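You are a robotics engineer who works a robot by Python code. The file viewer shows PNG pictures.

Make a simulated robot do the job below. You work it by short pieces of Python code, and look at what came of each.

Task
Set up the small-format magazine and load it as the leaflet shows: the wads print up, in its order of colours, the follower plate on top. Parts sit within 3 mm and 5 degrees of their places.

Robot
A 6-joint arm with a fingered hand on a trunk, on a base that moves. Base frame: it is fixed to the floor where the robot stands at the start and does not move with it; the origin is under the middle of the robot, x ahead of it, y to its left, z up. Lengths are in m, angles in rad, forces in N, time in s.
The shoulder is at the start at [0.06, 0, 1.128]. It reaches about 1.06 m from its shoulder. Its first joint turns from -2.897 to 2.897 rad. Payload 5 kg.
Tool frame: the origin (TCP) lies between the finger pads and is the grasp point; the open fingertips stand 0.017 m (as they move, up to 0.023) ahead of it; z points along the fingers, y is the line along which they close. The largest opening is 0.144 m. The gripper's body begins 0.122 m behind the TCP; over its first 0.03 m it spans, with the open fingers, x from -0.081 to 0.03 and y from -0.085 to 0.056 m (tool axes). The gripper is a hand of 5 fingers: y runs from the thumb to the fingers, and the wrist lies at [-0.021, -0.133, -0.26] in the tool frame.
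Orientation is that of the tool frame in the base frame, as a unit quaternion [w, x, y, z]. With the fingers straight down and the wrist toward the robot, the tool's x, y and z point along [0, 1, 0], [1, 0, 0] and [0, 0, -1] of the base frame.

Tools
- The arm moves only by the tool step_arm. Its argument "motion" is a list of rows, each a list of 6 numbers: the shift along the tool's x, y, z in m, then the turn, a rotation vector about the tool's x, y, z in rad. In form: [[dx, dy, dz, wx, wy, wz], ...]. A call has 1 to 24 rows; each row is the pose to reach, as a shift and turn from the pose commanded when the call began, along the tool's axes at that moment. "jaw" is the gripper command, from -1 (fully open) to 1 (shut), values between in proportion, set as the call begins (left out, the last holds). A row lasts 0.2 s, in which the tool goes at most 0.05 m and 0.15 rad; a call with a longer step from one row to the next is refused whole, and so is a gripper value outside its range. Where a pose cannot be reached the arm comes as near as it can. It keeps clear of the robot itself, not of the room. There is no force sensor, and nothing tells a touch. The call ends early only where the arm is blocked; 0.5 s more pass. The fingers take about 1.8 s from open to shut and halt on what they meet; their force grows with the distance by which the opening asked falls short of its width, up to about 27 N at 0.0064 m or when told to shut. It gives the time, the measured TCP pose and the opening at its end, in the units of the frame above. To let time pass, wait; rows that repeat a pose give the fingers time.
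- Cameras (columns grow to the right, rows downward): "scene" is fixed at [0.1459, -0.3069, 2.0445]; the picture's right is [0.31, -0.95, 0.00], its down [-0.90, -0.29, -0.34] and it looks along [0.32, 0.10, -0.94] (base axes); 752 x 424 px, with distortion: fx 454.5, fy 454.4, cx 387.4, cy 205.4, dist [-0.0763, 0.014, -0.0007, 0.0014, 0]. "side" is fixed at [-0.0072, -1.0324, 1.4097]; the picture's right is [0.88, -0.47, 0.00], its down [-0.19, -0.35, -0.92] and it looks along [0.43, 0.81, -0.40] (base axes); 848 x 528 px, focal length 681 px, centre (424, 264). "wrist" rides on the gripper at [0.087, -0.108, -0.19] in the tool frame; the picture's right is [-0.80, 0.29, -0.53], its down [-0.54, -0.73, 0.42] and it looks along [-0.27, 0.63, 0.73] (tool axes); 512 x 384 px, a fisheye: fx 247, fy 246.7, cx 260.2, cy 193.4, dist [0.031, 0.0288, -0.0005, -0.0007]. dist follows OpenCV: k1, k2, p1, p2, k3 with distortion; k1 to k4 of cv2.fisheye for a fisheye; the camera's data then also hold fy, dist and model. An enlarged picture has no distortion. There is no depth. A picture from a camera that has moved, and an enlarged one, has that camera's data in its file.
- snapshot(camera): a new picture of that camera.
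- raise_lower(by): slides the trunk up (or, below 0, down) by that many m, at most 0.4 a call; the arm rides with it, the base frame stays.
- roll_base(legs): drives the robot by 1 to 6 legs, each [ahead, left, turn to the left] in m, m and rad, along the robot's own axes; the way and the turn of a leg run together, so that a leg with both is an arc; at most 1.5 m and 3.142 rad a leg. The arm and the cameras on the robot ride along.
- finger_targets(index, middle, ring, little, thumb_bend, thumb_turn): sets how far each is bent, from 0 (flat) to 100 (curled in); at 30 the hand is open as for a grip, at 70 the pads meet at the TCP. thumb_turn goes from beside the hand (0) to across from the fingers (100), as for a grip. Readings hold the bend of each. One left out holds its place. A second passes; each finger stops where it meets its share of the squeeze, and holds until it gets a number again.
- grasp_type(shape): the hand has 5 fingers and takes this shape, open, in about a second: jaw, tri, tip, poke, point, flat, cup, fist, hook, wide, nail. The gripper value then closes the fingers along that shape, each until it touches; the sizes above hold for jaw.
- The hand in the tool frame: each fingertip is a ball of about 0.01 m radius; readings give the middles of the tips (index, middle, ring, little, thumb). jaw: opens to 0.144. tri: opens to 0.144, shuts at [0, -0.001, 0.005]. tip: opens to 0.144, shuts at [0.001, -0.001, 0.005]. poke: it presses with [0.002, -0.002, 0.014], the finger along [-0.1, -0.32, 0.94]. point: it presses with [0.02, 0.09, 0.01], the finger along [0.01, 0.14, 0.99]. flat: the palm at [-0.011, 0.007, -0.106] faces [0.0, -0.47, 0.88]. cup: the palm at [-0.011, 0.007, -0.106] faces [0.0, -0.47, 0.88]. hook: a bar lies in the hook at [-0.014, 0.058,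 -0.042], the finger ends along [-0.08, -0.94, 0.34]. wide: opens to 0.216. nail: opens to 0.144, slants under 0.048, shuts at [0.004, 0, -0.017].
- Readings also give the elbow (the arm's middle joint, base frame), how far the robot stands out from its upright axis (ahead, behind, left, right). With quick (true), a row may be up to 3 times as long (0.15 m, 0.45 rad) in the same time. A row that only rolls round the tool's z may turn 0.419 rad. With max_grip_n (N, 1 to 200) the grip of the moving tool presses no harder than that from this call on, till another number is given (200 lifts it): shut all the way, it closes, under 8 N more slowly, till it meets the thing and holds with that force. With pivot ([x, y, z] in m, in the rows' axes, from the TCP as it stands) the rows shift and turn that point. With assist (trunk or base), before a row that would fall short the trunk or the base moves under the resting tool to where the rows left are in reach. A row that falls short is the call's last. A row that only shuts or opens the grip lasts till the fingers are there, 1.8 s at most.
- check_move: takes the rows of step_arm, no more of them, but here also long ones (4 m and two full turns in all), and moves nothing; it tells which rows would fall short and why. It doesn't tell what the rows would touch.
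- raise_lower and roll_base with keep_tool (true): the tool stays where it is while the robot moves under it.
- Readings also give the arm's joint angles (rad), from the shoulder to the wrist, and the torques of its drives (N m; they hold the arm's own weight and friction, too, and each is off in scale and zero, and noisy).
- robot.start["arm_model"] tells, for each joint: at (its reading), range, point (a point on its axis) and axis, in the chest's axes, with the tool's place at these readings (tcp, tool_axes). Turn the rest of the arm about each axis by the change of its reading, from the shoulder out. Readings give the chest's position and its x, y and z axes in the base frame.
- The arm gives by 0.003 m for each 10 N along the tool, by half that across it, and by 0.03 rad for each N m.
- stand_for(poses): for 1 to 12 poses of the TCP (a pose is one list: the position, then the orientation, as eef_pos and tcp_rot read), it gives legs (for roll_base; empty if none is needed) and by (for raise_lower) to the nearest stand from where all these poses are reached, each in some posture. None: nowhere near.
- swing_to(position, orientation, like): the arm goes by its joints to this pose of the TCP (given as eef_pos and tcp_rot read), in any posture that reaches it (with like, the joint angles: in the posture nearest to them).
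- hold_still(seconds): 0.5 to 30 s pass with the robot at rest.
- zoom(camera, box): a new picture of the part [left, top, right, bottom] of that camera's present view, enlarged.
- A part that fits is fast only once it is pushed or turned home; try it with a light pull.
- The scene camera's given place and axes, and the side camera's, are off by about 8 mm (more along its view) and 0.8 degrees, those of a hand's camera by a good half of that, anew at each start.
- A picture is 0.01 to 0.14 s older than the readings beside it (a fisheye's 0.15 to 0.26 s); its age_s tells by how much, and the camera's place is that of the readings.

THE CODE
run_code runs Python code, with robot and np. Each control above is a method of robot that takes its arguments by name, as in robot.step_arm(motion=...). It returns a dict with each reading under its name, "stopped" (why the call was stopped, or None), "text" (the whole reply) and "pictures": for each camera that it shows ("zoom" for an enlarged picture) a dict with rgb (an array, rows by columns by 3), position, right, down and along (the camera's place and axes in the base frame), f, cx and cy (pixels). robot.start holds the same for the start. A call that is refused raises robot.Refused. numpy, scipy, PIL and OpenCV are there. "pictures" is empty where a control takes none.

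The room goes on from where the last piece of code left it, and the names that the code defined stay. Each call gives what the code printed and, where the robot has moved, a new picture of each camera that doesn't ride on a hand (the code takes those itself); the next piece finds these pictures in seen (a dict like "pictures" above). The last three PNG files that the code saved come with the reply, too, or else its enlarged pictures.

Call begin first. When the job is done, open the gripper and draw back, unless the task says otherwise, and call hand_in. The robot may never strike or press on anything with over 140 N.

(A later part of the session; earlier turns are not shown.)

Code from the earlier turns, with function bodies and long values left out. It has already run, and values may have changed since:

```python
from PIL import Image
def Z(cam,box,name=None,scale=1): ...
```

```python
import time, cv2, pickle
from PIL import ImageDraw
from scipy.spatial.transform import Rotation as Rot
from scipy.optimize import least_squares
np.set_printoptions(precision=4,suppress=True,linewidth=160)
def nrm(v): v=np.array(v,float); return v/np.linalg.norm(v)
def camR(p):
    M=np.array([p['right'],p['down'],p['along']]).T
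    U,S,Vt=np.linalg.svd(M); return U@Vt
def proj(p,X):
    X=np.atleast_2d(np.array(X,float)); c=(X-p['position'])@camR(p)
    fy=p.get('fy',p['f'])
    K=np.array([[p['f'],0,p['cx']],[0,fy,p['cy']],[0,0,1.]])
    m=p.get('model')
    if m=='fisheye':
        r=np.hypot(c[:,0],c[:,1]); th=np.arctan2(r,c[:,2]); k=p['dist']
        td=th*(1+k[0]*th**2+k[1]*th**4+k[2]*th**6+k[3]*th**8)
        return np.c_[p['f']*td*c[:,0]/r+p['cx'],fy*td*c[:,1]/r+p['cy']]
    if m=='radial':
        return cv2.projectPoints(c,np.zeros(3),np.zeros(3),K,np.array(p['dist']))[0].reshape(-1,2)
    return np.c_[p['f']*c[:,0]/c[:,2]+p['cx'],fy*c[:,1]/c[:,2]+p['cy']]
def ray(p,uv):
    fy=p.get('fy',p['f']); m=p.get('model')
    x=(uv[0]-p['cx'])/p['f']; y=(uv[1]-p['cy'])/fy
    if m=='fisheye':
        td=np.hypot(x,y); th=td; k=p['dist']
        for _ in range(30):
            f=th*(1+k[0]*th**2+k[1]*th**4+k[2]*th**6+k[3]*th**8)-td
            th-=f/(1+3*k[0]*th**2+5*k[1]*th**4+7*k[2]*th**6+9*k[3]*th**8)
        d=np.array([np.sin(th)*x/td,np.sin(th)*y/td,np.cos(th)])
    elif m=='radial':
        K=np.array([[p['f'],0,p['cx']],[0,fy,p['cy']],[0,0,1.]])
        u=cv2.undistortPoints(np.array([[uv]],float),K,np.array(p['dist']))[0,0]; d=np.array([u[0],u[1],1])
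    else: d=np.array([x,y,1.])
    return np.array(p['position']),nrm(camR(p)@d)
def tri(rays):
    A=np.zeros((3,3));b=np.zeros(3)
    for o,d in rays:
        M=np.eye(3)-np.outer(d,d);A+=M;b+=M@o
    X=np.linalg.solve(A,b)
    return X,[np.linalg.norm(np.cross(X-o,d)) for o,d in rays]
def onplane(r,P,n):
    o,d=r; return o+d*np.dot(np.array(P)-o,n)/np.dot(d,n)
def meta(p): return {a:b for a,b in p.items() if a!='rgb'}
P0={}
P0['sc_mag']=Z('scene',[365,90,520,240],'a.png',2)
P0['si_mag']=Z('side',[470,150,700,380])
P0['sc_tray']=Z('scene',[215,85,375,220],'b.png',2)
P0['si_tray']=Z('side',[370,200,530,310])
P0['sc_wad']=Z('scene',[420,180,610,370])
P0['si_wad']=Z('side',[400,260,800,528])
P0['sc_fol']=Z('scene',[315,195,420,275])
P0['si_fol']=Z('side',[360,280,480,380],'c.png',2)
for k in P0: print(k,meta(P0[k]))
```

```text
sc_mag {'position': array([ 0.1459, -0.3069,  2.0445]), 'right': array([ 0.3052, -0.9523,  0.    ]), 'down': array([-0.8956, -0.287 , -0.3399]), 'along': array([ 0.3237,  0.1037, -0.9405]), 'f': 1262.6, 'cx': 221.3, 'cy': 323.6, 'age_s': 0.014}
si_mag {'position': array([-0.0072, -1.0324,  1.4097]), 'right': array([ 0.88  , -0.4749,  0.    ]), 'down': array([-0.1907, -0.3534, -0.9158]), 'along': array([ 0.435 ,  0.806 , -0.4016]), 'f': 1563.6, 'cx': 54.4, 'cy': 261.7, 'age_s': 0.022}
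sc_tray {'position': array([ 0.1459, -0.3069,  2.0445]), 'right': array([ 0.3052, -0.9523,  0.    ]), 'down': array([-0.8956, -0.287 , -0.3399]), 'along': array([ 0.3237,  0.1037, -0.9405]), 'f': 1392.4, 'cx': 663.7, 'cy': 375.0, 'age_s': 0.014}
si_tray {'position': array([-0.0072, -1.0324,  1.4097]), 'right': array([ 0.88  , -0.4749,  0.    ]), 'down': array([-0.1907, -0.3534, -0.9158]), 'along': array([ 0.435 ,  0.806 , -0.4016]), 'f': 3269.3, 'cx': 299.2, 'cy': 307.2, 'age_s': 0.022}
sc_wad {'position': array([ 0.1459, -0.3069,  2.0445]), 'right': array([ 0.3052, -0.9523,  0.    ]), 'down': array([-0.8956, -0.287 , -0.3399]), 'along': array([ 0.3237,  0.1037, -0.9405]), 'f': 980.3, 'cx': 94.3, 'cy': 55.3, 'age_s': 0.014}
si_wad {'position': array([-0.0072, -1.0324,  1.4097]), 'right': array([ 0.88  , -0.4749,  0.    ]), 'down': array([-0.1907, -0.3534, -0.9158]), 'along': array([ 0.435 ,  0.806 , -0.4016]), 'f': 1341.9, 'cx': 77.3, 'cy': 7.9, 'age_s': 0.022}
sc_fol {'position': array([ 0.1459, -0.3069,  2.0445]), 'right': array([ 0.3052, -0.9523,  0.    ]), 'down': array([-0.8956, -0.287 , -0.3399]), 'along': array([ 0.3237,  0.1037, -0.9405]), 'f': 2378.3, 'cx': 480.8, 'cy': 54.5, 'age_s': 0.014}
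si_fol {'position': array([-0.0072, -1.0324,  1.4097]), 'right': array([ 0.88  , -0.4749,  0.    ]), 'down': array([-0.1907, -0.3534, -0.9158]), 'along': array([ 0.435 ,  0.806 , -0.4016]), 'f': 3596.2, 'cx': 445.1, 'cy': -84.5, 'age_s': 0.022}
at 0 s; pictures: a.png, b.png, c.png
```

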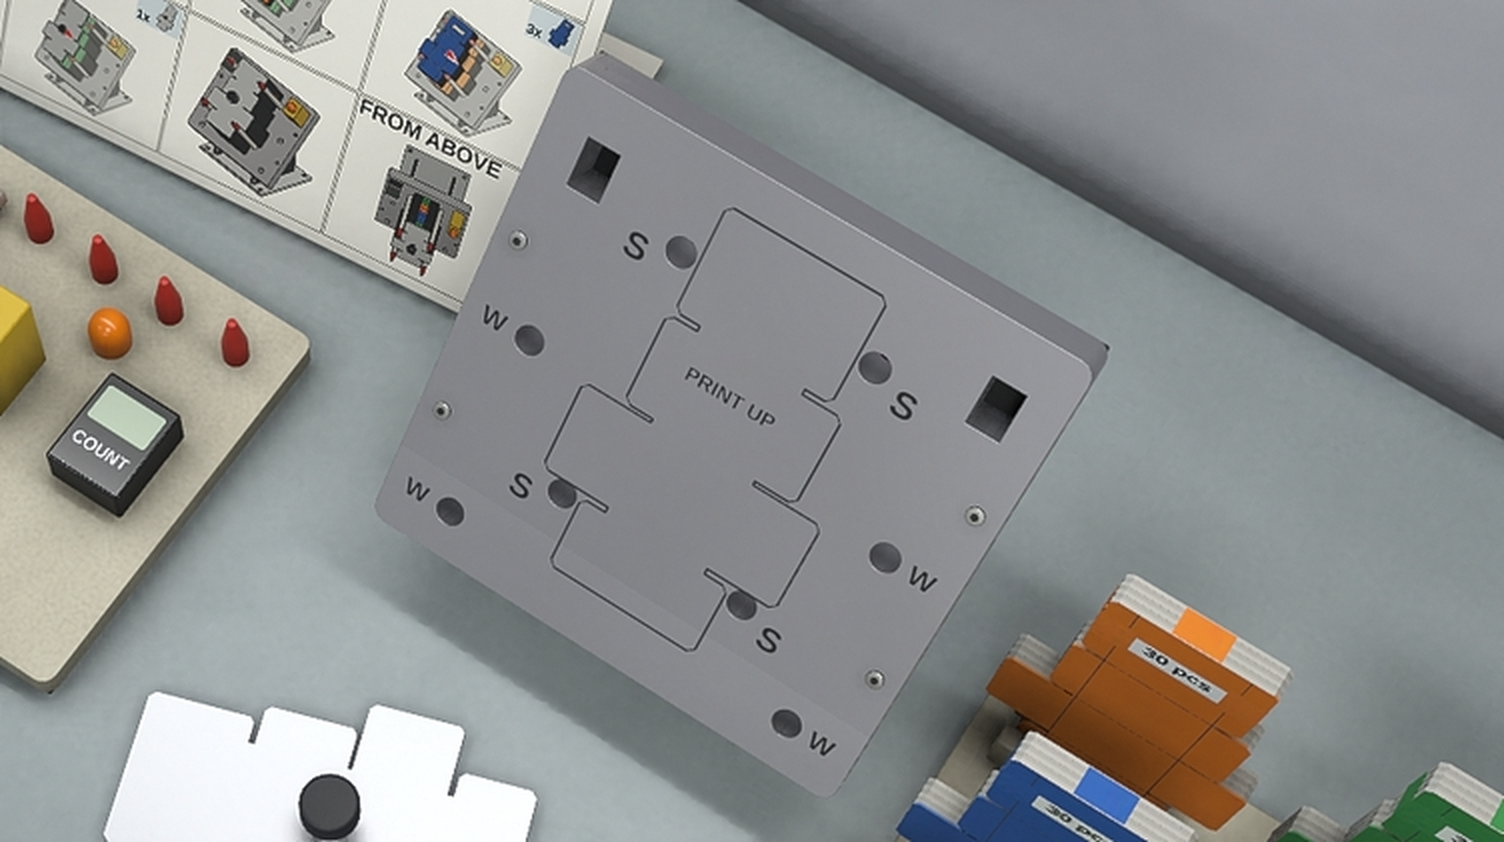

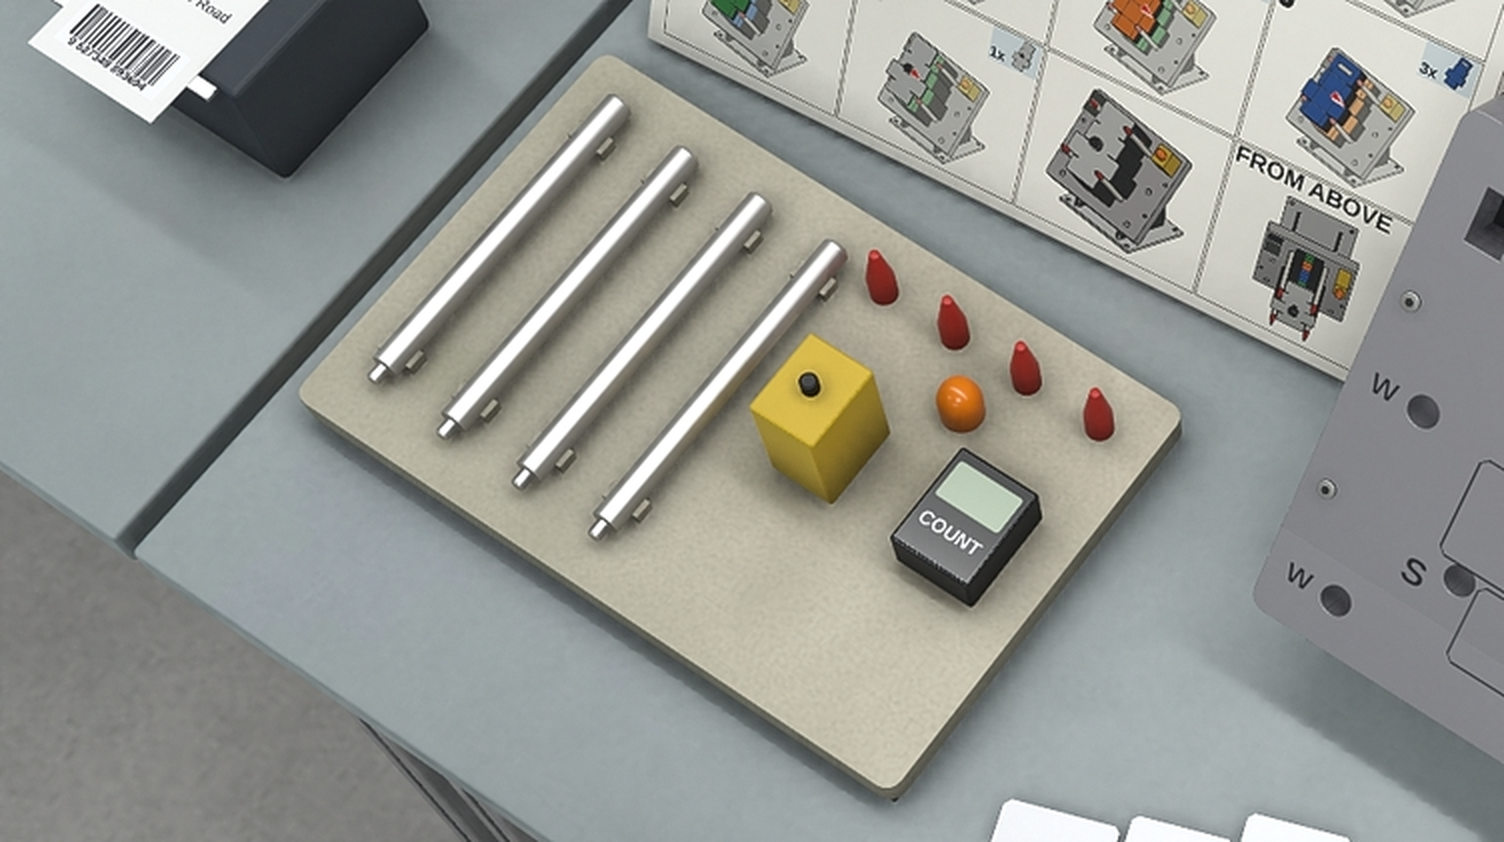

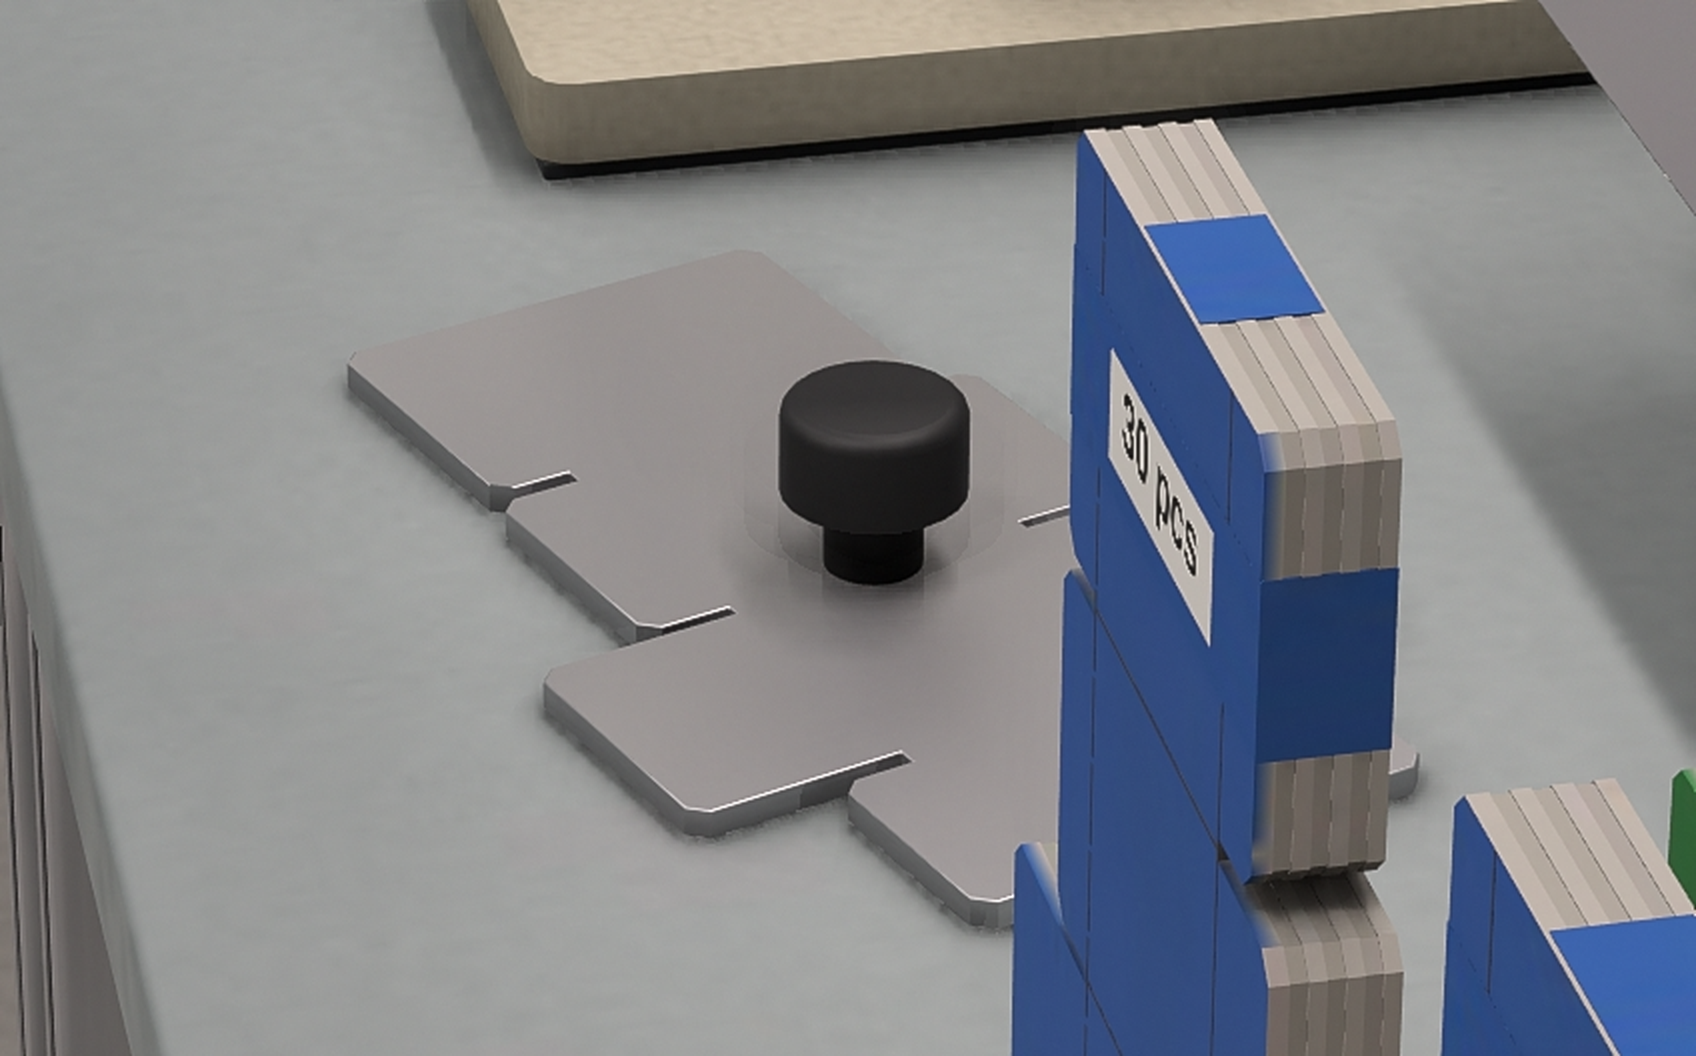

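```python
F0={
'S_ul':('mag',(681,252),(814,238)),'S_ur':('mag',(875,368),(945,333)),'S_ll':('mag',(562,492),(568,538)),'S_lr':('mag',(741,605),(673,657)),
'W_ul':('mag',(529,340),(627,362)),'W_ur':('mag',(885,557),(852,572)),'W_ll':('mag',(450,511),(454,575)),
'sqL':('mag',(593.5,170),(777,167)),'sqR':('mag',(996,409),(1052,361)),
'sc_ul':('mag',(518,240),(672,253)),'sc_ll':('mag',(442,410),(508,455)),'sc_ur':('mag',(975,517),(973,500)),'sc_lr':('mag',(875,679),(766,741)),
'tip1':('tray',(875,255),(1051,317)),'tip2':('tray',(947,300),(1107,386)),'tip3':('tray',(1020,346),(1167,459)),'tip4':('tray',(1095,392),(1230,537)),
'ypin':('tray',(808,382),(730,243)),
'pin1':('tray',(375,378),(140,239)),'pin2':('tray',(444,433),(153,306)),'pin3':('tray',(519,483),(186,376)),'pin4':('tray',(595,535),(220,450)),
'end1':('tray',(620,103),(893,190)),'end2':('tray',(687,154),(927,256)),'end3':('tray',(762,201),(978,320)),
'cnt_c1':('tray',(968,588),(716,634)),'cnt_c2':('tray',(1040,497),(980,615)),'cnt_c3':('tray',(962,449),(922,536)),'cnt_c4':('tray',(892,537),(665,557)),
'y_c1':('tray',(814,444),(640,320)),'y_c2':('tray',(874,373),(853,303)),'y_c3':('tray',(812,335),(815,247)),'y_c4':('tray',(751,405),(608,260)),
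'knob':('fol',(749,398),(874,400)),'fol_c':('fol',(541,479),(573,475)),'fol_d':('fol',(729,530),(732,609)),'fol_e':('fol',(921,581),(907,756)),
'wA':('wad',(544,491),(286,178)),'wB':('wad',(625,355),(558,152)),'wC':('wad',(706,224),(820,128)),'wD':('wad',(782,100),(1070,104)),
'wE':('wad',(802,658),(442,449)),'wF':('wad',(880,520),(767,410)),'wG':('wad',(956,381),(1074,374)),'wH':('wad',(1028,249),(1368,339)),
}
X0={}
for k,(g,a,b) in F0.items():
    X,e=tri([ray(P0['sc_'+g],np.array(a)/2),ray(P0['si_'+g],np.array(b)/2)])
    X0[k]=X; print(k,X,np.round(e[0]*1000,1))
pts=np.array([X0[k] for k in list(F0)[:9]]); c=pts.mean(0); n=np.linalg.svd(pts-c)[2][2]; n*=np.sign(n[2]); print(c,n,np.degrees(np.arccos(n[2])),np.degrees(np.arctan2(-n[1],-n[0])))
```

```text
S_ul [ 0.6918 -0.2434  1.0661] 2.7
S_ur [ 0.6637 -0.3387  1.0667] 3.5
S_ll [ 0.613  -0.2183  0.9597] 3.4
S_lr [ 0.5846 -0.3136  0.9603] 4.3
W_ul [ 0.66   -0.1858  1.007 ] 2.9
W_ur [ 0.6069 -0.3682  1.0077] 4.2
W_ll [ 0.6009 -0.1673  0.9274] 3.4
sqL [ 0.7136 -0.1963  1.0756] 2.5
sqR [ 0.6558 -0.3921  1.0763] 3.7
sc_ul [ 0.6902 -0.17    1.0391] 2.6
sc_ll [ 0.6338 -0.1524  0.9636] 2.9
sc_ur [ 0.6226 -0.3989  1.0401] 4.5
sc_lr [ 0.5668 -0.3811  0.965 ] 4.6
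tip1 [0.7134 0.097  0.8945] 1.3
tip2 [0.7017 0.0564 0.8946] 1.7
tip3 [0.6898 0.0155 0.8947] 2.1
tip4 [ 0.6781 -0.0256  0.8948] 2.3
ypin [0.6277 0.0901 0.929 ] 2.1
pin1 [0.5926 0.3096 0.8648] 0.0
pin2 [0.576  0.2665 0.8652] 0.1
pin3 [0.5634 0.2224 0.8654] 0.6
pin4 [0.5502 0.178  0.8657] 1.3
end1 [0.7701 0.2584 0.8627] 1.0
end2 [0.7539 0.216  0.8622] 1.4
end3 [0.74   0.1706 0.8638] 1.7
cnt_c1 [ 0.572  -0.0019  0.8864] 3.0
cnt_c2 [ 0.6243 -0.0172  0.8856] 2.5
cnt_c3 [0.6367 0.0257 0.8842] 2.4
cnt_c4 [0.585  0.0407 0.8845] 2.2
y_c1 [0.602  0.0798 0.9202] 0.7
y_c2 [0.6443 0.0665 0.9205] 1.8
y_c3 [0.6543 0.1003 0.92  ] 2.1
y_c4 [0.6121 0.1136 0.9204] 1.4
knob [ 0.4611 -0.1513  0.8737] 3.9
fol_c [ 0.4316 -0.1027  0.8446] 4.1
fol_d [ 0.4338 -0.154   0.8448] 4.4
fol_e [ 0.4364 -0.2059  0.8448] 4.8
wA [ 0.354  -0.4325  1.0497] 5.6
wB [ 0.4347 -0.4557  1.049 ] 5.7
wC [ 0.5159 -0.48    1.0487] 4.9
wD [ 0.5964 -0.5037  1.0485] 4.3
wE [ 0.3137 -0.5735  1.049 ] 5.7
wF [ 0.3925 -0.5983  1.0497] 7.1
wG [ 0.4735 -0.6221  1.0495] 6.3
wH [ 0.5546 -0.6457  1.0494] 5.9
[ 0.6434 -0.2693  1.0163] [-0.7551  0.2245  0.616 ] 51.97490656404719 -16.559660428969263
at 0 s; pictures: none, as the robot has not moved
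```

```python
AM=robot.start['arm_model']
AX=np.array(AM['axis']);PT=np.array(AM['point']);Q0=np.array(AM['at']);RG=np.array(AM['range'])
def orth(M):
    U,S,Vt=np.linalg.svd(M); return U@Vt
def mkT(p,R):
    T=np.eye(4);T[:3,:3]=R;T[:3,3]=p;return T
TT0=mkT(AM['tcp'],orth(np.array(AM['tool_axes']).T))
def q2R(q): return Rot.from_quat([q[1],q[2],q[3],q[0]]).as_matrix()
def R2q(R):
    q=Rot.from_matrix(R).as_quat(); return [float(q[3]),float(q[0]),float(q[1]),float(q[2])]
def rv(v): return Rot.from_rotvec(np.array(v,float)).as_matrix()
def fk(q,C=np.eye(4),pts=False):
    T=C.copy();P=[]
    for i in range(7):
        P.append(T[:3,:3]@PT[i]+T[:3,3])
        if i==2: continue
        R=rv(nrm(AX[i])*(q[i]-Q0[i])); T=T@mkT(PT[i]-R@PT[i],R)
    return (T@TT0,np.array(P)) if pts else T@TT0
def chestT(r): return mkT(r['chest position'],orth(np.array(r['chest axes']).T))
def poseT(r): return mkT(r['eef_pos'],q2R(r['tcp_rot']))
IDX=[0,1,3,4,5,6]
def ik(T,C,q0,bound=True):
    def f(x):
        q=np.zeros(7);q[IDX]=x;F=fk(q,C)
        return np.r_[F[:3,3]-T[:3,3],0.3*Rot.from_matrix(F[:3,:3].T@T[:3,:3]).as_rotvec()]
    x0=np.clip(np.array(q0)[IDX],RG[IDX,0]+1e-3,RG[IDX,1]-1e-3)
    s=least_squares(f,x0,bounds=(RG[IDX,0],RG[IDX,1]),max_nfev=60)
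    q=np.zeros(7);q[IDX]=s.x;return q,np.linalg.norm(s.fun)
def ikall(T,C):
    # wrist centre first, then the wrist branches
    out=[]
    w=T[:3,3]+T[:3,:3]@np.array([-0.021,-0.133,-0.26]); wl=np.linalg.inv(C)@np.r_[w,1]
    q1=-np.arctan2(wl[1],wl[0]-0.06)
    for q5 in (-2.2,-0.7,0.7,2.2):
        for q6 in (-1.5,1.5):
            for q7 in (-2,0,2):
                q,e=ik(T,C,[q1,0.6,0,1.2,q5,q6,q7])
                if e<1e-3 and not any(np.abs(q-o).max()<0.02 for o in out): out.append(q)
                if len(out)>=2: return out
    return out
last=robot.start
print(fk(last['joint angles'],chestT(last)),poseT(last))
th=np.radians(-16.56);U=np.array([np.cos(th),np.sin(th),0]);V=np.array([-np.sin(th),np.cos(th),0]);ZZ=np.array([0,0,1.])
ta=np.radians(52);N=-np.sin(ta)*U+np.cos(ta)*ZZ;EY=np.cos(ta)*U+np.sin(ta)*ZZ;EX=-V
def Ryz(y,z):
    z=nrm(z);y=nrm(y-np.dot(y,z)*z);return np.array([np.cross(y,z),y,z]).T
for k,X in X0.items():
    if k[0] in 'SWs': d=X-(X0['S_ul']+X0['S_ur']+X0['S_ll']+X0['S_lr'])/4; print(k,np.round(1000*np.array([d@EX,d@EY,d@N]),1))
    else: print(k,np.round(1000*np.array([X@U,X@V,X[2]]),1))
for uv in [(140,552),(545,841),(330,690)]:
    X=onplane(ray(P0['sc_tray'],np.array(uv)/2),[0,0,0.842],ZZ);print('edge',X@U,X@V)
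for uv in [(740,0),(1500,430)]:
    X=onplane(ray(P0['sc_mag'],np.array(uv)/2),[0,0,0.842],ZZ);print('back',X@U,X@V)
for a,b in [((430,55),(641,155)),((278,90),(470,226))]:
    X,e=tri([ray(robot.start['pictures']['scene'],a),ray(robot.start['pictures']['side'],b)]);print('leaflet',X@U,X@V,X[2],e)
c=(X0['S_ul']+X0['S_ur']+X0['S_ll']+X0['S_lr'])/4;print(c@U,c@V,c[2])
Image.fromarray(robot.start['pictures']['wrist']['rgb']).resize((1024,768)).save('a.png')
```

```text
[[ 0.0013  1.      0.0003 -0.0032]
 [ 1.     -0.0013  0.0001 -0.4606]
 [ 0.0001  0.0003 -1.      1.2132]
 [ 0.      0.      0.      1.    ]] [[ 0.      1.      0.0028 -0.0047]
 [ 1.      0.      0.     -0.4621]
 [ 0.      0.0028 -1.      1.214 ]
 [ 0.      0.      0.      1.    ]]
S_ul [-48.9  67.1  -0. ]
S_ur [50.4 67.7  0.2]
S_ll [-50.5 -67.6  -0.3]
S_lr [ 48.9 -67.2   0.1]
W_ul [-95.1  -8.3   0.6]
W_ur [94.9 -7.1  0.2]
W_ll [ -96.  -109.2    0.4]
sqL [-100.3   79.2   -0. ]
sqR [103.9  80.    0.1]
sc_ul [-118.8   32.     1.1]
sc_ll [-119.7  -63.8    1.1]
sc_ur [119.9  33.1   1.3]
sc_lr [118.7 -62.1   1.2]
tip1 [656.2 296.3 894.5]
tip2 [656.5 254.  894.6]
tip3 [656.8 211.5 894.7]
tip4 [657.3 168.7 894.8]
ypin [576.  265.3 929. ]
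pin1 [479.8 465.6 864.8]
pin2 [476.2 419.6 865.2]
pin3 [476.6 373.8 865.4]
pin4 [476.6 327.4 865.7]
end1 [664.5 467.2 862.7]
end2 [661.1 422.  862.2]
end3 [660.7 374.5 863.8]
cnt_c1 [548.8 161.3 886.4]
cnt_c2 [603.3 161.4 885.6]
cnt_c3 [603.  206.1 884.2]
cnt_c4 [549.1 205.7 884.5]
y_c1 [554.3 248.1 920.2]
y_c2 [598.6 247.4 920.5]
y_c3 [598.6 282.6 920. ]
y_c4 [554.3 283.3 920.4]
knob [485.1 -13.6 873.7]
fol_c [442.9  24.6 844.6]
fol_d [459.7 -24.  844.8]
fol_e [477.  -73.  844.8]
wA [ 462.6 -313.6 1049.7]
wB [ 546.6 -312.8 1049. ]
wC [ 631.3 -313.  1048.7]
wD [ 715.3 -312.8 1048.5]
wE [ 464.2 -460.3 1049. ]
wF [ 546.7 -461.6 1049.7]
wG [ 631.2 -461.3 1049.5]
wH [ 715.6 -460.9 1049.4]
edge 0.3525978968078034 0.5105342997430086
edge 0.34974504305388376 0.2609234388541932
edge 0.3503238063575486 0.39028482412206694
back 0.9969555939285114 0.07200554015905261
back 0.9975315229045054 -0.395783453859477
leaflet 0.9004029281573829 0.07777031933366604 1.104951515895285 [np.float64(0.0005267565622919464), np.float64(0.0005267565622918705)]
leaflet 0.7128616582078731 0.4978013359755296 0.8328394051457751 [np.float64(0.0008996640559985175), np.float64(0.0008996640559983932)]
0.6911660270694535 -0.08505151443158215 1.0132094356863266
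at 0 s; pictures: a.png
```

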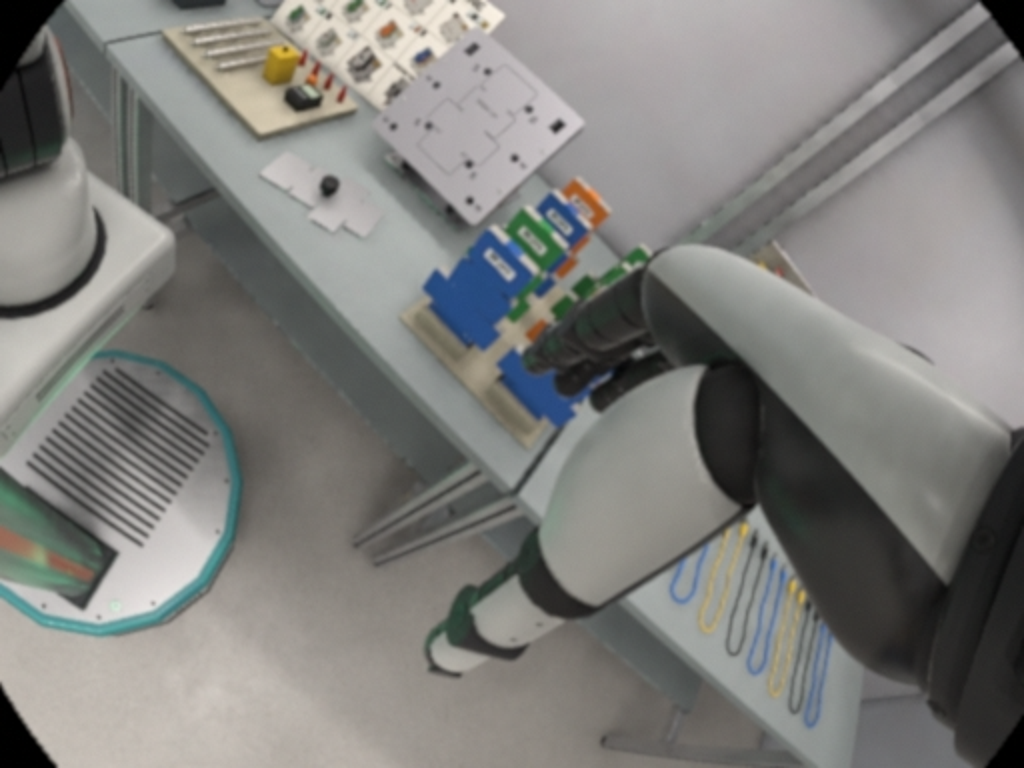

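```python
BM=np.array([U,V,ZZ]).T
def B(u,v,z): return BM@np.array([u,v,z],float)
def toB(X): return np.array(X)@BM
C0=chestT(robot.start)
PC=(X0['S_ul']+X0['S_ur']+X0['S_ll']+X0['S_lr'])/4
def PL(x,y,n): return PC+EX*x+EY*y+N*n
def dn(a): return -ZZ*np.cos(np.radians(a))+U*np.sin(np.radians(a))
def show(name,T,C=None):
    C=C0 if C is None else C
    s=ikall(T,C)
    print(name,'NONE' if not s else '')
    for q in s:
        F,P=fk(q,C,True);print('   ',q.round(2),'elbow',toB(P[3]).round(2),'wrist',toB(P[5]).round(2))
for a in (0,20,38):
    show(f'rod1 pick y=-v a{a}',mkT(B(.55,.467,.865),Ryz(-V,dn(a))))
    show(f'rod place y=-v a{a}',mkT(PL(-.05,.067,.09),Ryz(-V,dn(a-38))))
    show(f'rod1 pick y=+v a{a}',mkT(B(.55,.467,.865),Ryz(V,dn(a))))
    show(f'rod place y=+v a{a}',mkT(PL(-.05,.067,.09),Ryz(V,dn(a-38))))
show('tip pick',mkT(B(.657,.296,.868),Ryz(U,-ZZ)))
show('tip place up',mkT(PL(-.05,.067,.17),Ryz(EY,-N)))
show('tip place low',mkT(PL(-.05,-.067,.17),Ryz(EY,-N)))
show('tip pick y=-v',mkT(B(.657,.296,.868),Ryz(-V,-ZZ)))
show('tip place y=-v',mkT(PL(-.05,-.067,.17),Ryz(-V,-N)))
show('tip pick y=v',mkT(B(.657,.296,.868),Ryz(V,-ZZ)))
show('tip place y=v',mkT(PL(-.05,-.067,.17),Ryz(V,-N)))
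show('cnt pick y=-u',mkT(B(.576,.183,.875),Ryz(-U,-ZZ)))
show('cnt place y=-ey',mkT(PL(-.1,.08,.02),Ryz(-EY,-N)))
show('cnt place y=ey',mkT(PL(-.1,.08,.02),Ryz(EY,-N)))
show('wad pick A',mkT(B(.463,-.313,1.03),Ryz(U,-ZZ)))
show('wad pick H',mkT(B(.715,-.461,1.03),Ryz(U,-ZZ)))
show('wad place hi',mkT(PL(0,.08,.22),Ryz(-N,-EY)))
show('wad place lo',mkT(PL(0,.08,.03),Ryz(-N,-EY)))
```

```text
rod1 pick y=-v a0 
    [-0.6   1.23  0.    0.65 -2.75 -2.23  0.13] elbow [0.27 0.29 1.21] wrist [0.53 0.6  1.13]
    [-0.6   1.23  0.    0.65 -1.19  2.23  1.69] elbow [0.28 0.29 1.21] wrist [0.53 0.6  1.13]
rod place y=-v a0 NONE
rod1 pick y=+v a0 
    [-0.26  0.74  0.    1.54 -2.02 -0.82  1.67] elbow [0.28 0.16 1.36] wrist [0.57 0.33 1.13]
    [-0.26  0.74  0.    1.54  0.69  0.82 -1.9 ] elbow [0.28 0.16 1.36] wrist [0.57 0.33 1.13]
rod place y=+v a0 NONE
rod1 pick y=-v a20 
    [-0.7   1.03  0.    1.07 -1.16  1.81  2.3 ] elbow [0.24 0.29 1.28] wrist [0.44 0.6  1.1 ]
rod place y=-v a20 
    [ 0.17  0.7   0.    0.97 -1.46  2.29  0.7 ] elbow [0.31 0.05 1.37] wrist [0.72 0.1  1.38]
rod1 pick y=+v a20 
    [-0.35  0.59  0.    1.83 -1.65 -0.38  0.92] elbow [0.24 0.15 1.4 ] wrist [0.48 0.33 1.12]
    [-0.35  0.59  0.    1.83  1.3   0.38 -2.42] elbow [0.24 0.15 1.4 ] wrist [0.48 0.33 1.12]
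rod place y=+v a20 NONE
rod1 pick y=-v a38 
    [-0.79  1.    0.    1.25 -1.33  1.68  2.73] elbow [0.21 0.3  1.29] wrist [0.37 0.6  1.06]
    [-0.79  1.    0.    1.25  2.83 -1.68  0.61] elbow [0.21 0.3  1.29] wrist [0.37 0.6  1.06]
rod place y=-v a38 
    [ 0.15  0.42  0.    1.38 -1.19  1.77  1.26] elbow [0.24 0.04 1.44] wrist [0.64 0.1  1.38]
rod1 pick y=+v a38 
    [-0.45  0.55  0.    2.03 -0.26 -0.39 -0.57] elbow [0.22 0.16 1.41] wrist [0.41 0.33 1.08]
    [-0.45  0.55  0.    2.03  2.69  0.39  2.37] elbow [0.22 0.16 1.41] wrist [0.41 0.33 1.08]
rod place y=+v a38 
    [ 0.58  0.63  0.    1.05 -1.85 -2.02  1.94] elbow [ 0.29 -0.05  1.39] wrist [ 0.68 -0.17  1.38]
    [ 0.58  0.63  0.    1.05 -0.06  2.02 -2.55] elbow [ 0.29 -0.05  1.39] wrist [ 0.68 -0.17  1.38]
tip pick 
    [-0.21  0.58  0.    1.82 -1.18  0.39  1.38] elbow [0.25 0.13 1.4 ] wrist [0.52 0.27 1.13]
    [-0.21  0.58  0.    1.82  2.15 -0.39 -1.57] elbow [0.25 0.13 1.4 ] wrist [0.52 0.27 1.13]
tip place up NONE
tip place low NONE
tip pick y=-v 
    [-0.33  1.04  0.    0.99 -1.1   1.86  1.73] elbow [0.32 0.21 1.27] wrist [0.64 0.43 1.13]
tip place y=-v NONE
tip pick y=v 
    [ 0.06  0.82  0.    1.39 -2.03 -1.11  1.6 ] elbow [0.33 0.08 1.34] wrist [0.68 0.16 1.13]
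    [ 0.06  0.82  0.    1.39  0.51  1.11 -2.14] elbow [0.33 0.08 1.34] wrist [0.68 0.16 1.13]
tip place y=v 
    [ 0.9  -0.13  0.    2.43 -1.5  -1.3   0.2 ] elbow [0.05 0.02 1.48] wrist [ 0.32 -0.17  1.24]
    [ 0.9  -0.13  0.    2.43  0.92  1.3   2.62] elbow [0.05 0.02 1.48] wrist [ 0.32 -0.17  1.24]
cnt pick y=-u 
    [ 0.01  0.92  0.    1.19 -2.29 -2.04  0.92] elbow [0.35 0.1  1.31] wrist [0.71 0.2  1.14]
    [ 0.01  0.92  0.    1.18 -0.52  2.04  2.7 ] elbow [0.35 0.1  1.31] wrist [0.71 0.2  1.14]
cnt place y=-ey 
    [ 0.25  0.31  0.    1.6  -2.84 -1.14  0.35] elbow [0.2  0.02 1.45] wrist [0.6  0.04 1.35]
    [ 0.26  0.31  0.    1.6  -0.32  1.14  2.87] elbow [0.2  0.02 1.45] wrist [0.6  0.04 1.35]
cnt place y=ey 
    [ 0.35  0.23  0.    2.32  0.23 -1.13  0.35] elbow [0.18 0.01 1.46] wrist [ 0.44 -0.01  1.14]
    [0.35 0.23 0.   2.32 2.76 1.13 2.88] elbow [0.18 0.01 1.46] wrist [ 0.44 -0.01  1.14]
wad pick A 
    [ 1.2   0.11  0.    2.02 -2.13 -0.86  1.94] elbow [ 0.1  -0.04  1.48] wrist [ 0.33 -0.33  1.29]
    [ 1.2   0.11  0.    2.02  0.55  0.86 -1.66] elbow [ 0.1  -0.04  1.48] wrist [ 0.33 -0.33  1.29]
wad pick H 
    [ 1.05  0.96  0.    0.72 -2.3  -1.2   2.53] elbow [ 0.28 -0.2   1.3 ] wrist [ 0.58 -0.48  1.29]
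    [ 1.05  0.96  0.    0.72  0.18  1.2  -1.26] elbow [ 0.28 -0.2   1.3 ] wrist [ 0.58 -0.48  1.29]
wad place hi 
    [ 0.51  0.39  0.    1.14 -2.48 -2.   -2.69] elbow [ 0.22 -0.02  1.44] wrist [ 0.62 -0.11  1.5 ]
    [ 0.51  0.39  0.    1.14 -0.67  2.   -0.88] elbow [ 0.22 -0.02  1.44] wrist [ 0.62 -0.11  1.5 ]
wad place lo 
    [ 0.46  1.12  0.    0.21 -2.3  -2.31 -2.47] elbow [ 0.39 -0.04  1.25] wrist [ 0.77 -0.11  1.38]
    [ 0.46  1.12  0.    0.21 -0.85  2.31 -1.02] elbow [ 0.39 -0.04  1.25] wrist [ 0.77 -0.11  1.38]
at 0 s; pictures: none, as the robot has not moved
```

```python
S={'cmd':poseT(robot.start),'last':robot.start}
LOG=[]
def upd(r):
    S['last']=r; return r
def perr(r=None):
    r=r or S['last']; M=poseT(r); C=S['cmd']
    return toB(M[:3,3]-C[:3,3])*1000, np.degrees(toB(Rot.from_matrix(M[:3,:3]@C[:3,:3].T).as_rotvec()))
def rep(tag=''):
    r=S['last'];e=perr()
    print(tag,'B',toB(r['eef_pos']).round(4),'err mm',e[0].round(1),'deg',e[1].round(2),'open',r['opening'],'q',np.round(r['joint angles'],2),'stop',r['stopped'])
def interp(A,Bt,step,astep):
    d=np.linalg.norm(Bt[:3,3]-A[:3,3]); w=Rot.from_matrix(A[:3,:3].T@Bt[:3,:3]).as_rotvec()
    n=max(1,int(np.ceil(d/step-1e-9)),int(np.ceil(np.linalg.norm(w)/astep-1e-9)))
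    return [mkT(A[:3,3]+(Bt[:3,3]-A[:3,3])*i/n,A[:3,:3]@rv(w*i/n)) for i in range(1,n+1)]
def rows(A,Ts):
    return [[float(x) for x in np.r_[A[:3,:3].T@(T[:3,3]-A[:3,3]),Rot.from_matrix(A[:3,:3].T@T[:3,:3]).as_rotvec()]] for T in Ts]
def simpath(Ts,q=None,C=None):
    q=np.array(S['last']['joint angles'] if q is None else q);C=chestT(S['last']) if C is None else C
    out=[]
    for i,T in enumerate(Ts):
        q2,e=ik(T,C,q)
        if e>1.5e-3 or np.abs(q2-q).max()>0.8: return False,i,q2,e,out
        q=q2;out.append(q)
    return True,len(Ts),q,0,out
def mkpath(way,step=0.03,astep=0.1,A=None):
    A=S['cmd'] if A is None else A;Ts=[]
    for T in way: Ts+=interp(A,T,step,astep);A=T
    return Ts
class Stop(Exception): pass
def go(*way,step=0.03,astep=0.1,check=True,hold=0,quiet=False,**kw):
    Ts=mkpath(way,step,astep)+[way[-1]]*hold
    if check:
        ok,i,q,e,_=simpath(Ts)
        if not ok: raise Stop(f'path fails at {i}/{len(Ts)} q={q.round(2)} e={e:.4f}')
    for i in range(0,len(Ts),24):
        ch=Ts[i:i+24]
        r=upd(robot.step_arm(motion=rows(S['cmd'],ch),**kw)); S['cmd']=ch[-1]
        kw={}
        if r['stopped']:
            print(r['text']); rep('STOPPED'); raise Stop(r['stopped'])
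    if not quiet: rep()
    return r
def swing(T,like=None):
    kw={} if like is None else {'like':[float(x) for x in like]}
    r=upd(robot.swing_to(position=[float(x) for x in T[:3,3]],orientation=R2q(T[:3,:3]),**kw));S['cmd']=T.copy();rep('swing');
    if r['stopped']: print(r['text']); raise Stop(r['stopped'])
    return r
def sh(d,T=None):
    T=(S['cmd'] if T is None else T).copy();T[:3,3]+=d;return T
def save(p,name,scale=2):
    im=Image.fromarray(p['rgb']);im.resize((int(im.width*scale),int(im.height*scale)),Image.LANCZOS).save(name)
SZ={'scene':(752,424),'side':(848,528),'wrist':(512,384)}
T=mkT(B(.42,-.1,1.15),Ryz(V,-ZZ))
show('t',T)
T=mkT(B(.44,-.1,1.15),Ryz(U,-ZZ))
show('t',T)
print(simpath(mkpath([mkT(B(.40,-.35,1.22),Ryz(U,-ZZ)),T]))[:4])
```

```text
t 
    [ 0.87  0.04  0.    1.8  -1.91 -2.07  1.65] elbow [ 0.1  -0.01  1.48] wrist [ 0.44 -0.23  1.41]
    [ 0.87  0.04  0.    1.8  -0.17  2.07 -2.89] elbow [ 0.1  -0.01  1.48] wrist [ 0.44 -0.23  1.41]
t 
    [ 0.8  -0.46  0.    2.26 -2.48 -0.95  2.68] elbow [-0.05  0.08  1.46] wrist [ 0.31 -0.12  1.41]
    [ 0.8  -0.46  0.    2.26  0.17  0.95 -0.97] elbow [-0.05  0.08  1.46] wrist [ 0.31 -0.12  1.41]
(True, 19, array([ 0.7983, -0.4643,  0.    ,  2.2559,  0.165 ,  0.9476, -0.9655]), 0)
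at 0 s; pictures: none, as the robot has not moved
```

```python
r=go(mkT(B(.40,-.35,1.24),Ryz(U,-ZZ)),mkT(B(.50,-.1,1.2),Ryz(U,-ZZ)))
print(r['text']);print(r['pictures'].keys())
r=upd(robot.grasp_type(shape='tip'));print(r['text'])
def ZA(cam,X,half,name=None,scale=1.5):
    base=robot.start['pictures'][cam] if cam!='wrist' else S.get('wr') or robot.snapshot(camera='wrist')['pictures']['wrist']
    c=proj(base,X)[0];W,H=SZ[cam];hh=half*H/W
    x0=int(round(np.clip(c[0]-half,0,W-2*half)));y0=int(round(np.clip(c[1]-hh,0,H-2*hh)))
    return Z(cam,[x0,y0,int(x0+2*half),int(y0+round(2*hh))],name,scale)
p=ZA('side',S['cmd'][:3,3]+ZZ*.08,200,'a.png')
```

```text
B [ 0.5013 -0.0982  1.1958] err mm [ 1.3  1.8 -4.2] deg [-0.23  0.46 -0.27] open 0.1437 q [ 0.7  -0.31  0.    2.02  0.05  1.   -0.81] stop None
clock: 4.5
eef_pos: [0.4525, -0.237, 1.1958]
tcp_rot: [-0.002, 0.803, 0.596, -0.004]
opening: 0.1437
shape: jaw
bend: [30.0, 30.0, 30.0, 30.0, 30.0, 97.0]
fingertips: [[0.0091, 0.0811, 0.0052], [-0.016, 0.0819, 0.0059], [-0.0395, 0.0835, -0.0011], [-0.0611, 0.0799, -0.0268], [-0.0006, -0.0835, 0.0035]]
joint angles: [0.698, -0.312, 0.0, 2.023, 0.047, 1.002, -0.81]
joint torques: [-0.71, -13.56, -0.87, -15.39, 1.41, -1.91, 0.42]
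elbow: [0.0079, 0.0454, 1.4748]
joints allow a turn about the tool's z of: [2.618, -1.571]
trunk travel left (down, up): [-0.537, 0.053]
robot x, y, heading: [-0.0011, -0.0, 0.002]
stands out: [0.555, 0.319, 0.319, 0.331]
chest position: [0.0004, -0.0002, 1.1266]
chest axes: [[1.0, -0.0001, -0.0002], [0.0001, 1.0, 0.0], [0.0002, 0.0, 1.0]]
dict_keys([])
clock: 5.4
eef_pos: [0.452, -0.2373, 1.1962]
tcp_rot: [-0.002, 0.803, 0.596, -0.001]
opening: 0.1399
shape: tip
bend: [32.0, 90.0, 92.0, 93.0, 31.0, 97.0]
fingertips: [[0.0008, 0.0763, 0.0049], [-0.013, -0.0049, -0.061], [-0.0359, -0.0107, -0.0722], [-0.0521, -0.0115, -0.0811], [-0.0006, -0.0835, 0.0035]]
joint angles: [0.703, -0.316, 0.0, 2.025, 0.054, 1.0, -0.817]
joint torques: [-0.19, -12.46, -0.85, -14.57, 1.39, -1.64, 0.32]
elbow: [0.0043, 0.0458, 1.4765]
trunk travel left (down, up): [-0.537, 0.053]
robot x, y, heading: [-0.0011, -0.0, 0.002]
stands out: [0.54, 0.319, 0.319, 0.332]
chest position: [0.0004, -0.0002, 1.1266]
chest axes: [[1.0, 0.0, -0.0002], [0.0, 1.0, 0.0], [0.0002, 0.0, 1.0]]
at 5 s; pictures: scene, side, a.png
```

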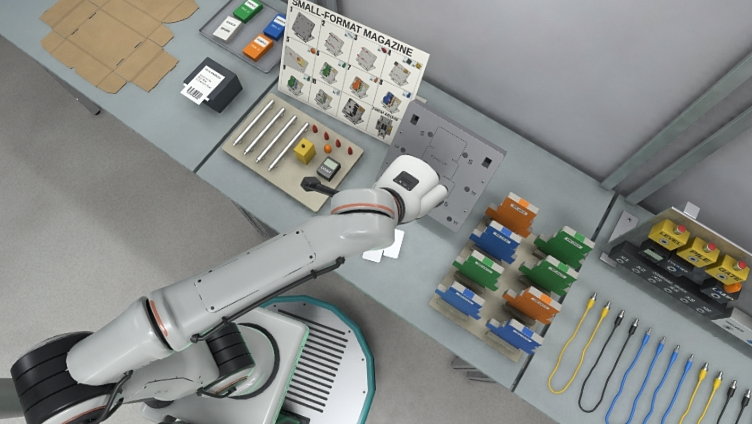

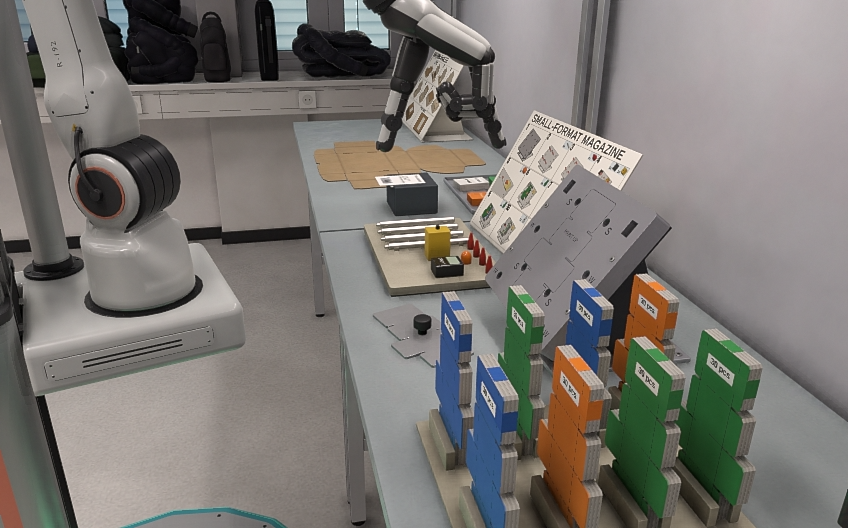

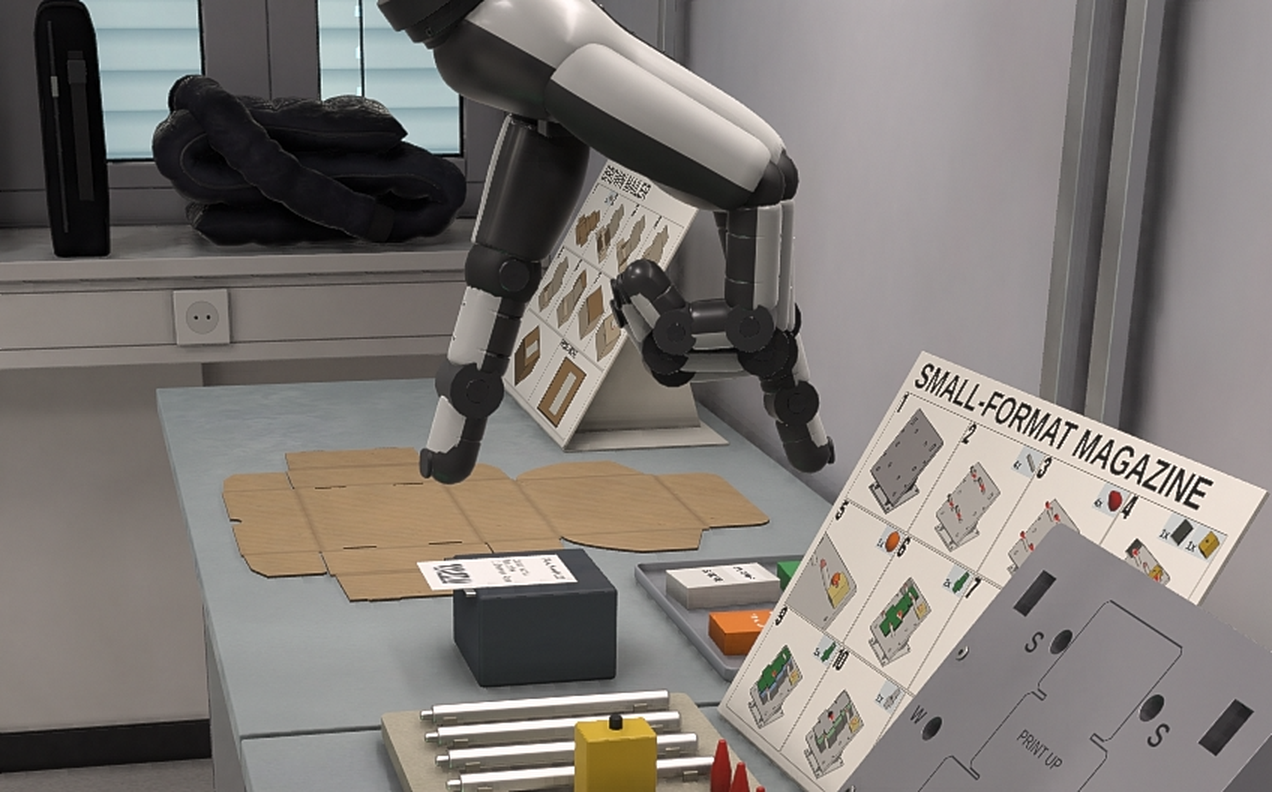

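```python
def jaw(j,n=1,**kw):
    r=upd(robot.step_arm(motion=[[0]*6]*n,jaw=float(j),**kw))
    if r['stopped']: print(r['text'])
    return r
def shape(s): return upd(robot.grasp_type(shape=s))
def mont(ps,name,cols=3,w=600,crop=None):
    ims=[Image.fromarray(p['rgb'] if isinstance(p,dict) else p) for p in ps]
    if crop: ims=[i.crop(crop) for i in ims]
    ims=[i.resize((w,int(i.height*w/i.width)),Image.LANCZOS) for i in ims]
    h=max(i.height for i in ims);rw=(len(ims)+cols-1)//cols
    M=Image.new('RGB',(w*cols,h*rw))
    for k,i in enumerate(ims): M.paste(i,((k%cols)*w,(k//cols)*h))
    M.save(name)
swing(mkT(B(.45,-.1,1.15),Ryz(U,-ZZ)))
ps=[];FT={}
for s,js in (('tip',(0,0.5,0.75,1)),('tri',(0.5,0.75,1)),('nail',(0.5,0.75))):
    shape(s)
    for j in js:
        r=jaw(j);FT[s,j]=r['fingertips'];print(s,j,r['opening'],r['bend'],r['fingertips'],perr()[0].round(1),perr()[1].round(2))
        ps.append(ZA('side',S['cmd'][:3,3]+ZZ*.07,150))
mont(ps,'a.png',3,600,crop=(124,0,724,528))
```

```text
Traceback (most recent call last):
  File "code11", line 15, in <module>
    swing(mkT(B(.45,-.1,1.15),Ryz(U,-ZZ)))
    ~~~~~^^^^^^^^^^^^^^^^^^^^^^^^^^^^^^^^^
  File "code9", line 46, in swing
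    r=upd(robot.swing_to(position=[float(x) for x in T[:3,3]],orientation=R2q(T[:3,:3]),**kw));S['cmd']=T.copy();rep('swing');
          ~~~~~~~~~~~~~~^^^^^^^^^^^^^^^^^^^^^^^^^^^^^^^^^^^^^^^^^^^^^^^^^^^^^^^^^^^^^^^^^^^^^
Refused: it found no way there; nothing moved
at 5 s; pictures: scene, side
```

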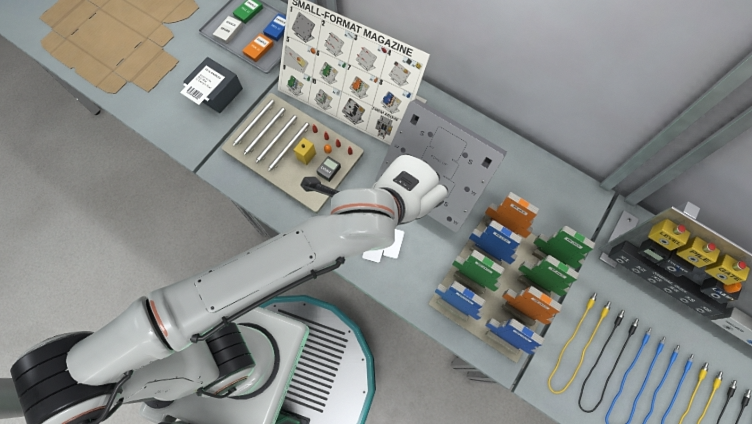

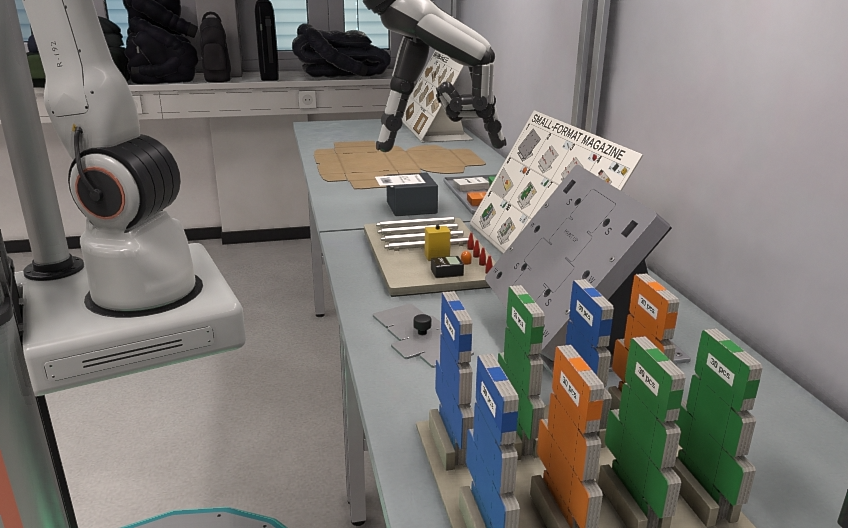

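```python
go(mkT(B(.47,-.1,1.13),Ryz(U,-ZZ)))
ps=[];FT={}
for s,js in (('tip',(0,0.5,0.75,1)),('tri',(0.5,0.75,1)),('nail',(0.5,0.75))):
    shape(s)
    for j in js:
        r=jaw(j);FT[s,j]=r['fingertips'];print(s,j,r['opening'],r['bend'],r['fingertips'],perr()[0].round(1),perr()[1].round(2))
        ps.append(ZA('side',S['cmd'][:3,3]+ZZ*.07,150))
mont(ps,'a.png',3,600,crop=(124,0,724,528))
```

```text
B [ 0.4701 -0.0991  1.1269] err mm [ 0.1  0.9 -3.1] deg [-0.02  0.16 -0.11] open 0.1399 q [ 0.74 -0.37  0.    2.24  0.19  0.84 -0.9 ] stop None
tip 0 0.0693 [50.0, 93.0, 95.0, 96.0, 53.0, 100.0] [[-0.0005, 0.045, 0.0057], [-0.0115, -0.0047, -0.0668], [-0.0354, -0.0098, -0.078], [-0.0523, -0.0119, -0.0881], [-0.0005, -0.0465, 0.0036]] [ 0.1  0.9 -3.3] [-0.05  0.32 -0.11]
tip 0.5 0.0342 [60.0, 93.0, 95.0, 96.0, 60.0, 100.0] [[0.0012, 0.027, 0.0047], [-0.0123, -0.006, -0.0655], [-0.0354, -0.0098, -0.078], [-0.0514, -0.0108, -0.0875], [0.0001, -0.0289, 0.0041]] [ 0.1  0.9 -3.3] [-0.05  0.32 -0.11]
tip 0.75 0.0162 [69.0, 94.0, 96.0, 97.0, 66.0, 100.0] [[0.0019, 0.0127, 0.0041], [-0.0117, -0.0047, -0.0678], [-0.0353, -0.0098, -0.0796], [-0.0508, -0.0114, -0.0894], [0.0006, -0.0144, 0.0025]] [ 0.1  0.9 -3.3] [-0.05  0.32 -0.11]
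tip 1 0.0001 [69.0, 93.0, 96.0, 97.0, 70.0, 100.0] [[0.0025, 0.008, 0.0061], [-0.0117, -0.0047, -0.0678], [-0.0353, -0.0098, -0.0796], [-0.0508, -0.0114, -0.0894], [0.0004, -0.0082, 0.0036]] [ 0.1  1.  -3.4] [-0.05  0.32 -0.11]
tri 0.5 0.0368 [60.0, 60.0, 95.0, 96.0, 60.0, 100.0] [[0.0119, 0.0284, 0.0054], [-0.0113, 0.0282, 0.0049], [-0.0362, -0.0103, -0.0793], [-0.0513, -0.0125, -0.0874], [0.0007, -0.0287, 0.0031]] [ 0.1  0.9 -3.3] [-0.05  0.32 -0.11]
tri 0.75 0.0166 [66.0, 67.0, 96.0, 97.0, 65.0, 100.0] [[0.0121, 0.0182, 0.0059], [-0.0128, 0.0166, 0.0053], [-0.0356, -0.01, -0.0802], [-0.0528, -0.0118, -0.089], [0.0013, -0.0138, 0.003]] [ 0.1  0.9 -3.4] [-0.05  0.32 -0.11]
tri 1 0.0 [71.0, 71.0, 96.0, 98.0, 70.0, 100.0] [[0.012, 0.0057, 0.0047], [-0.0129, 0.0043, 0.0034], [-0.0363, -0.0103, -0.0815], [-0.0515, -0.011, -0.091], [0.0001, -0.0053, 0.0024]] [ 0.1  0.9 -3.3] [-0.05  0.32 -0.11]
nail 0.5 0.0372 [71.0, 93.0, 95.0, 96.0, 48.0, 100.0] [[0.0028, 0.028, -0.0164], [-0.0119, -0.0056, -0.0667], [-0.0351, -0.0095, -0.0792], [-0.051, -0.0112, -0.0884], [0.003, -0.0295, -0.0185]] [ 0.1  0.9 -3.4] [-0.05  0.32 -0.11]
nail 0.75 0.0188 [73.0, 93.0, 95.0, 96.0, 50.0, 100.0] [[0.0043, 0.019, -0.0158], [-0.0119, -0.0056, -0.0667], [-0.0351, -0.0095, -0.0792], [-0.051, -0.0112, -0.0884], [0.003, -0.0213, -0.0178]] [ 0.1  0.9 -3.3] [-0.05  0.32 -0.11]
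at 24 s; pictures: scene, side, a.png
```

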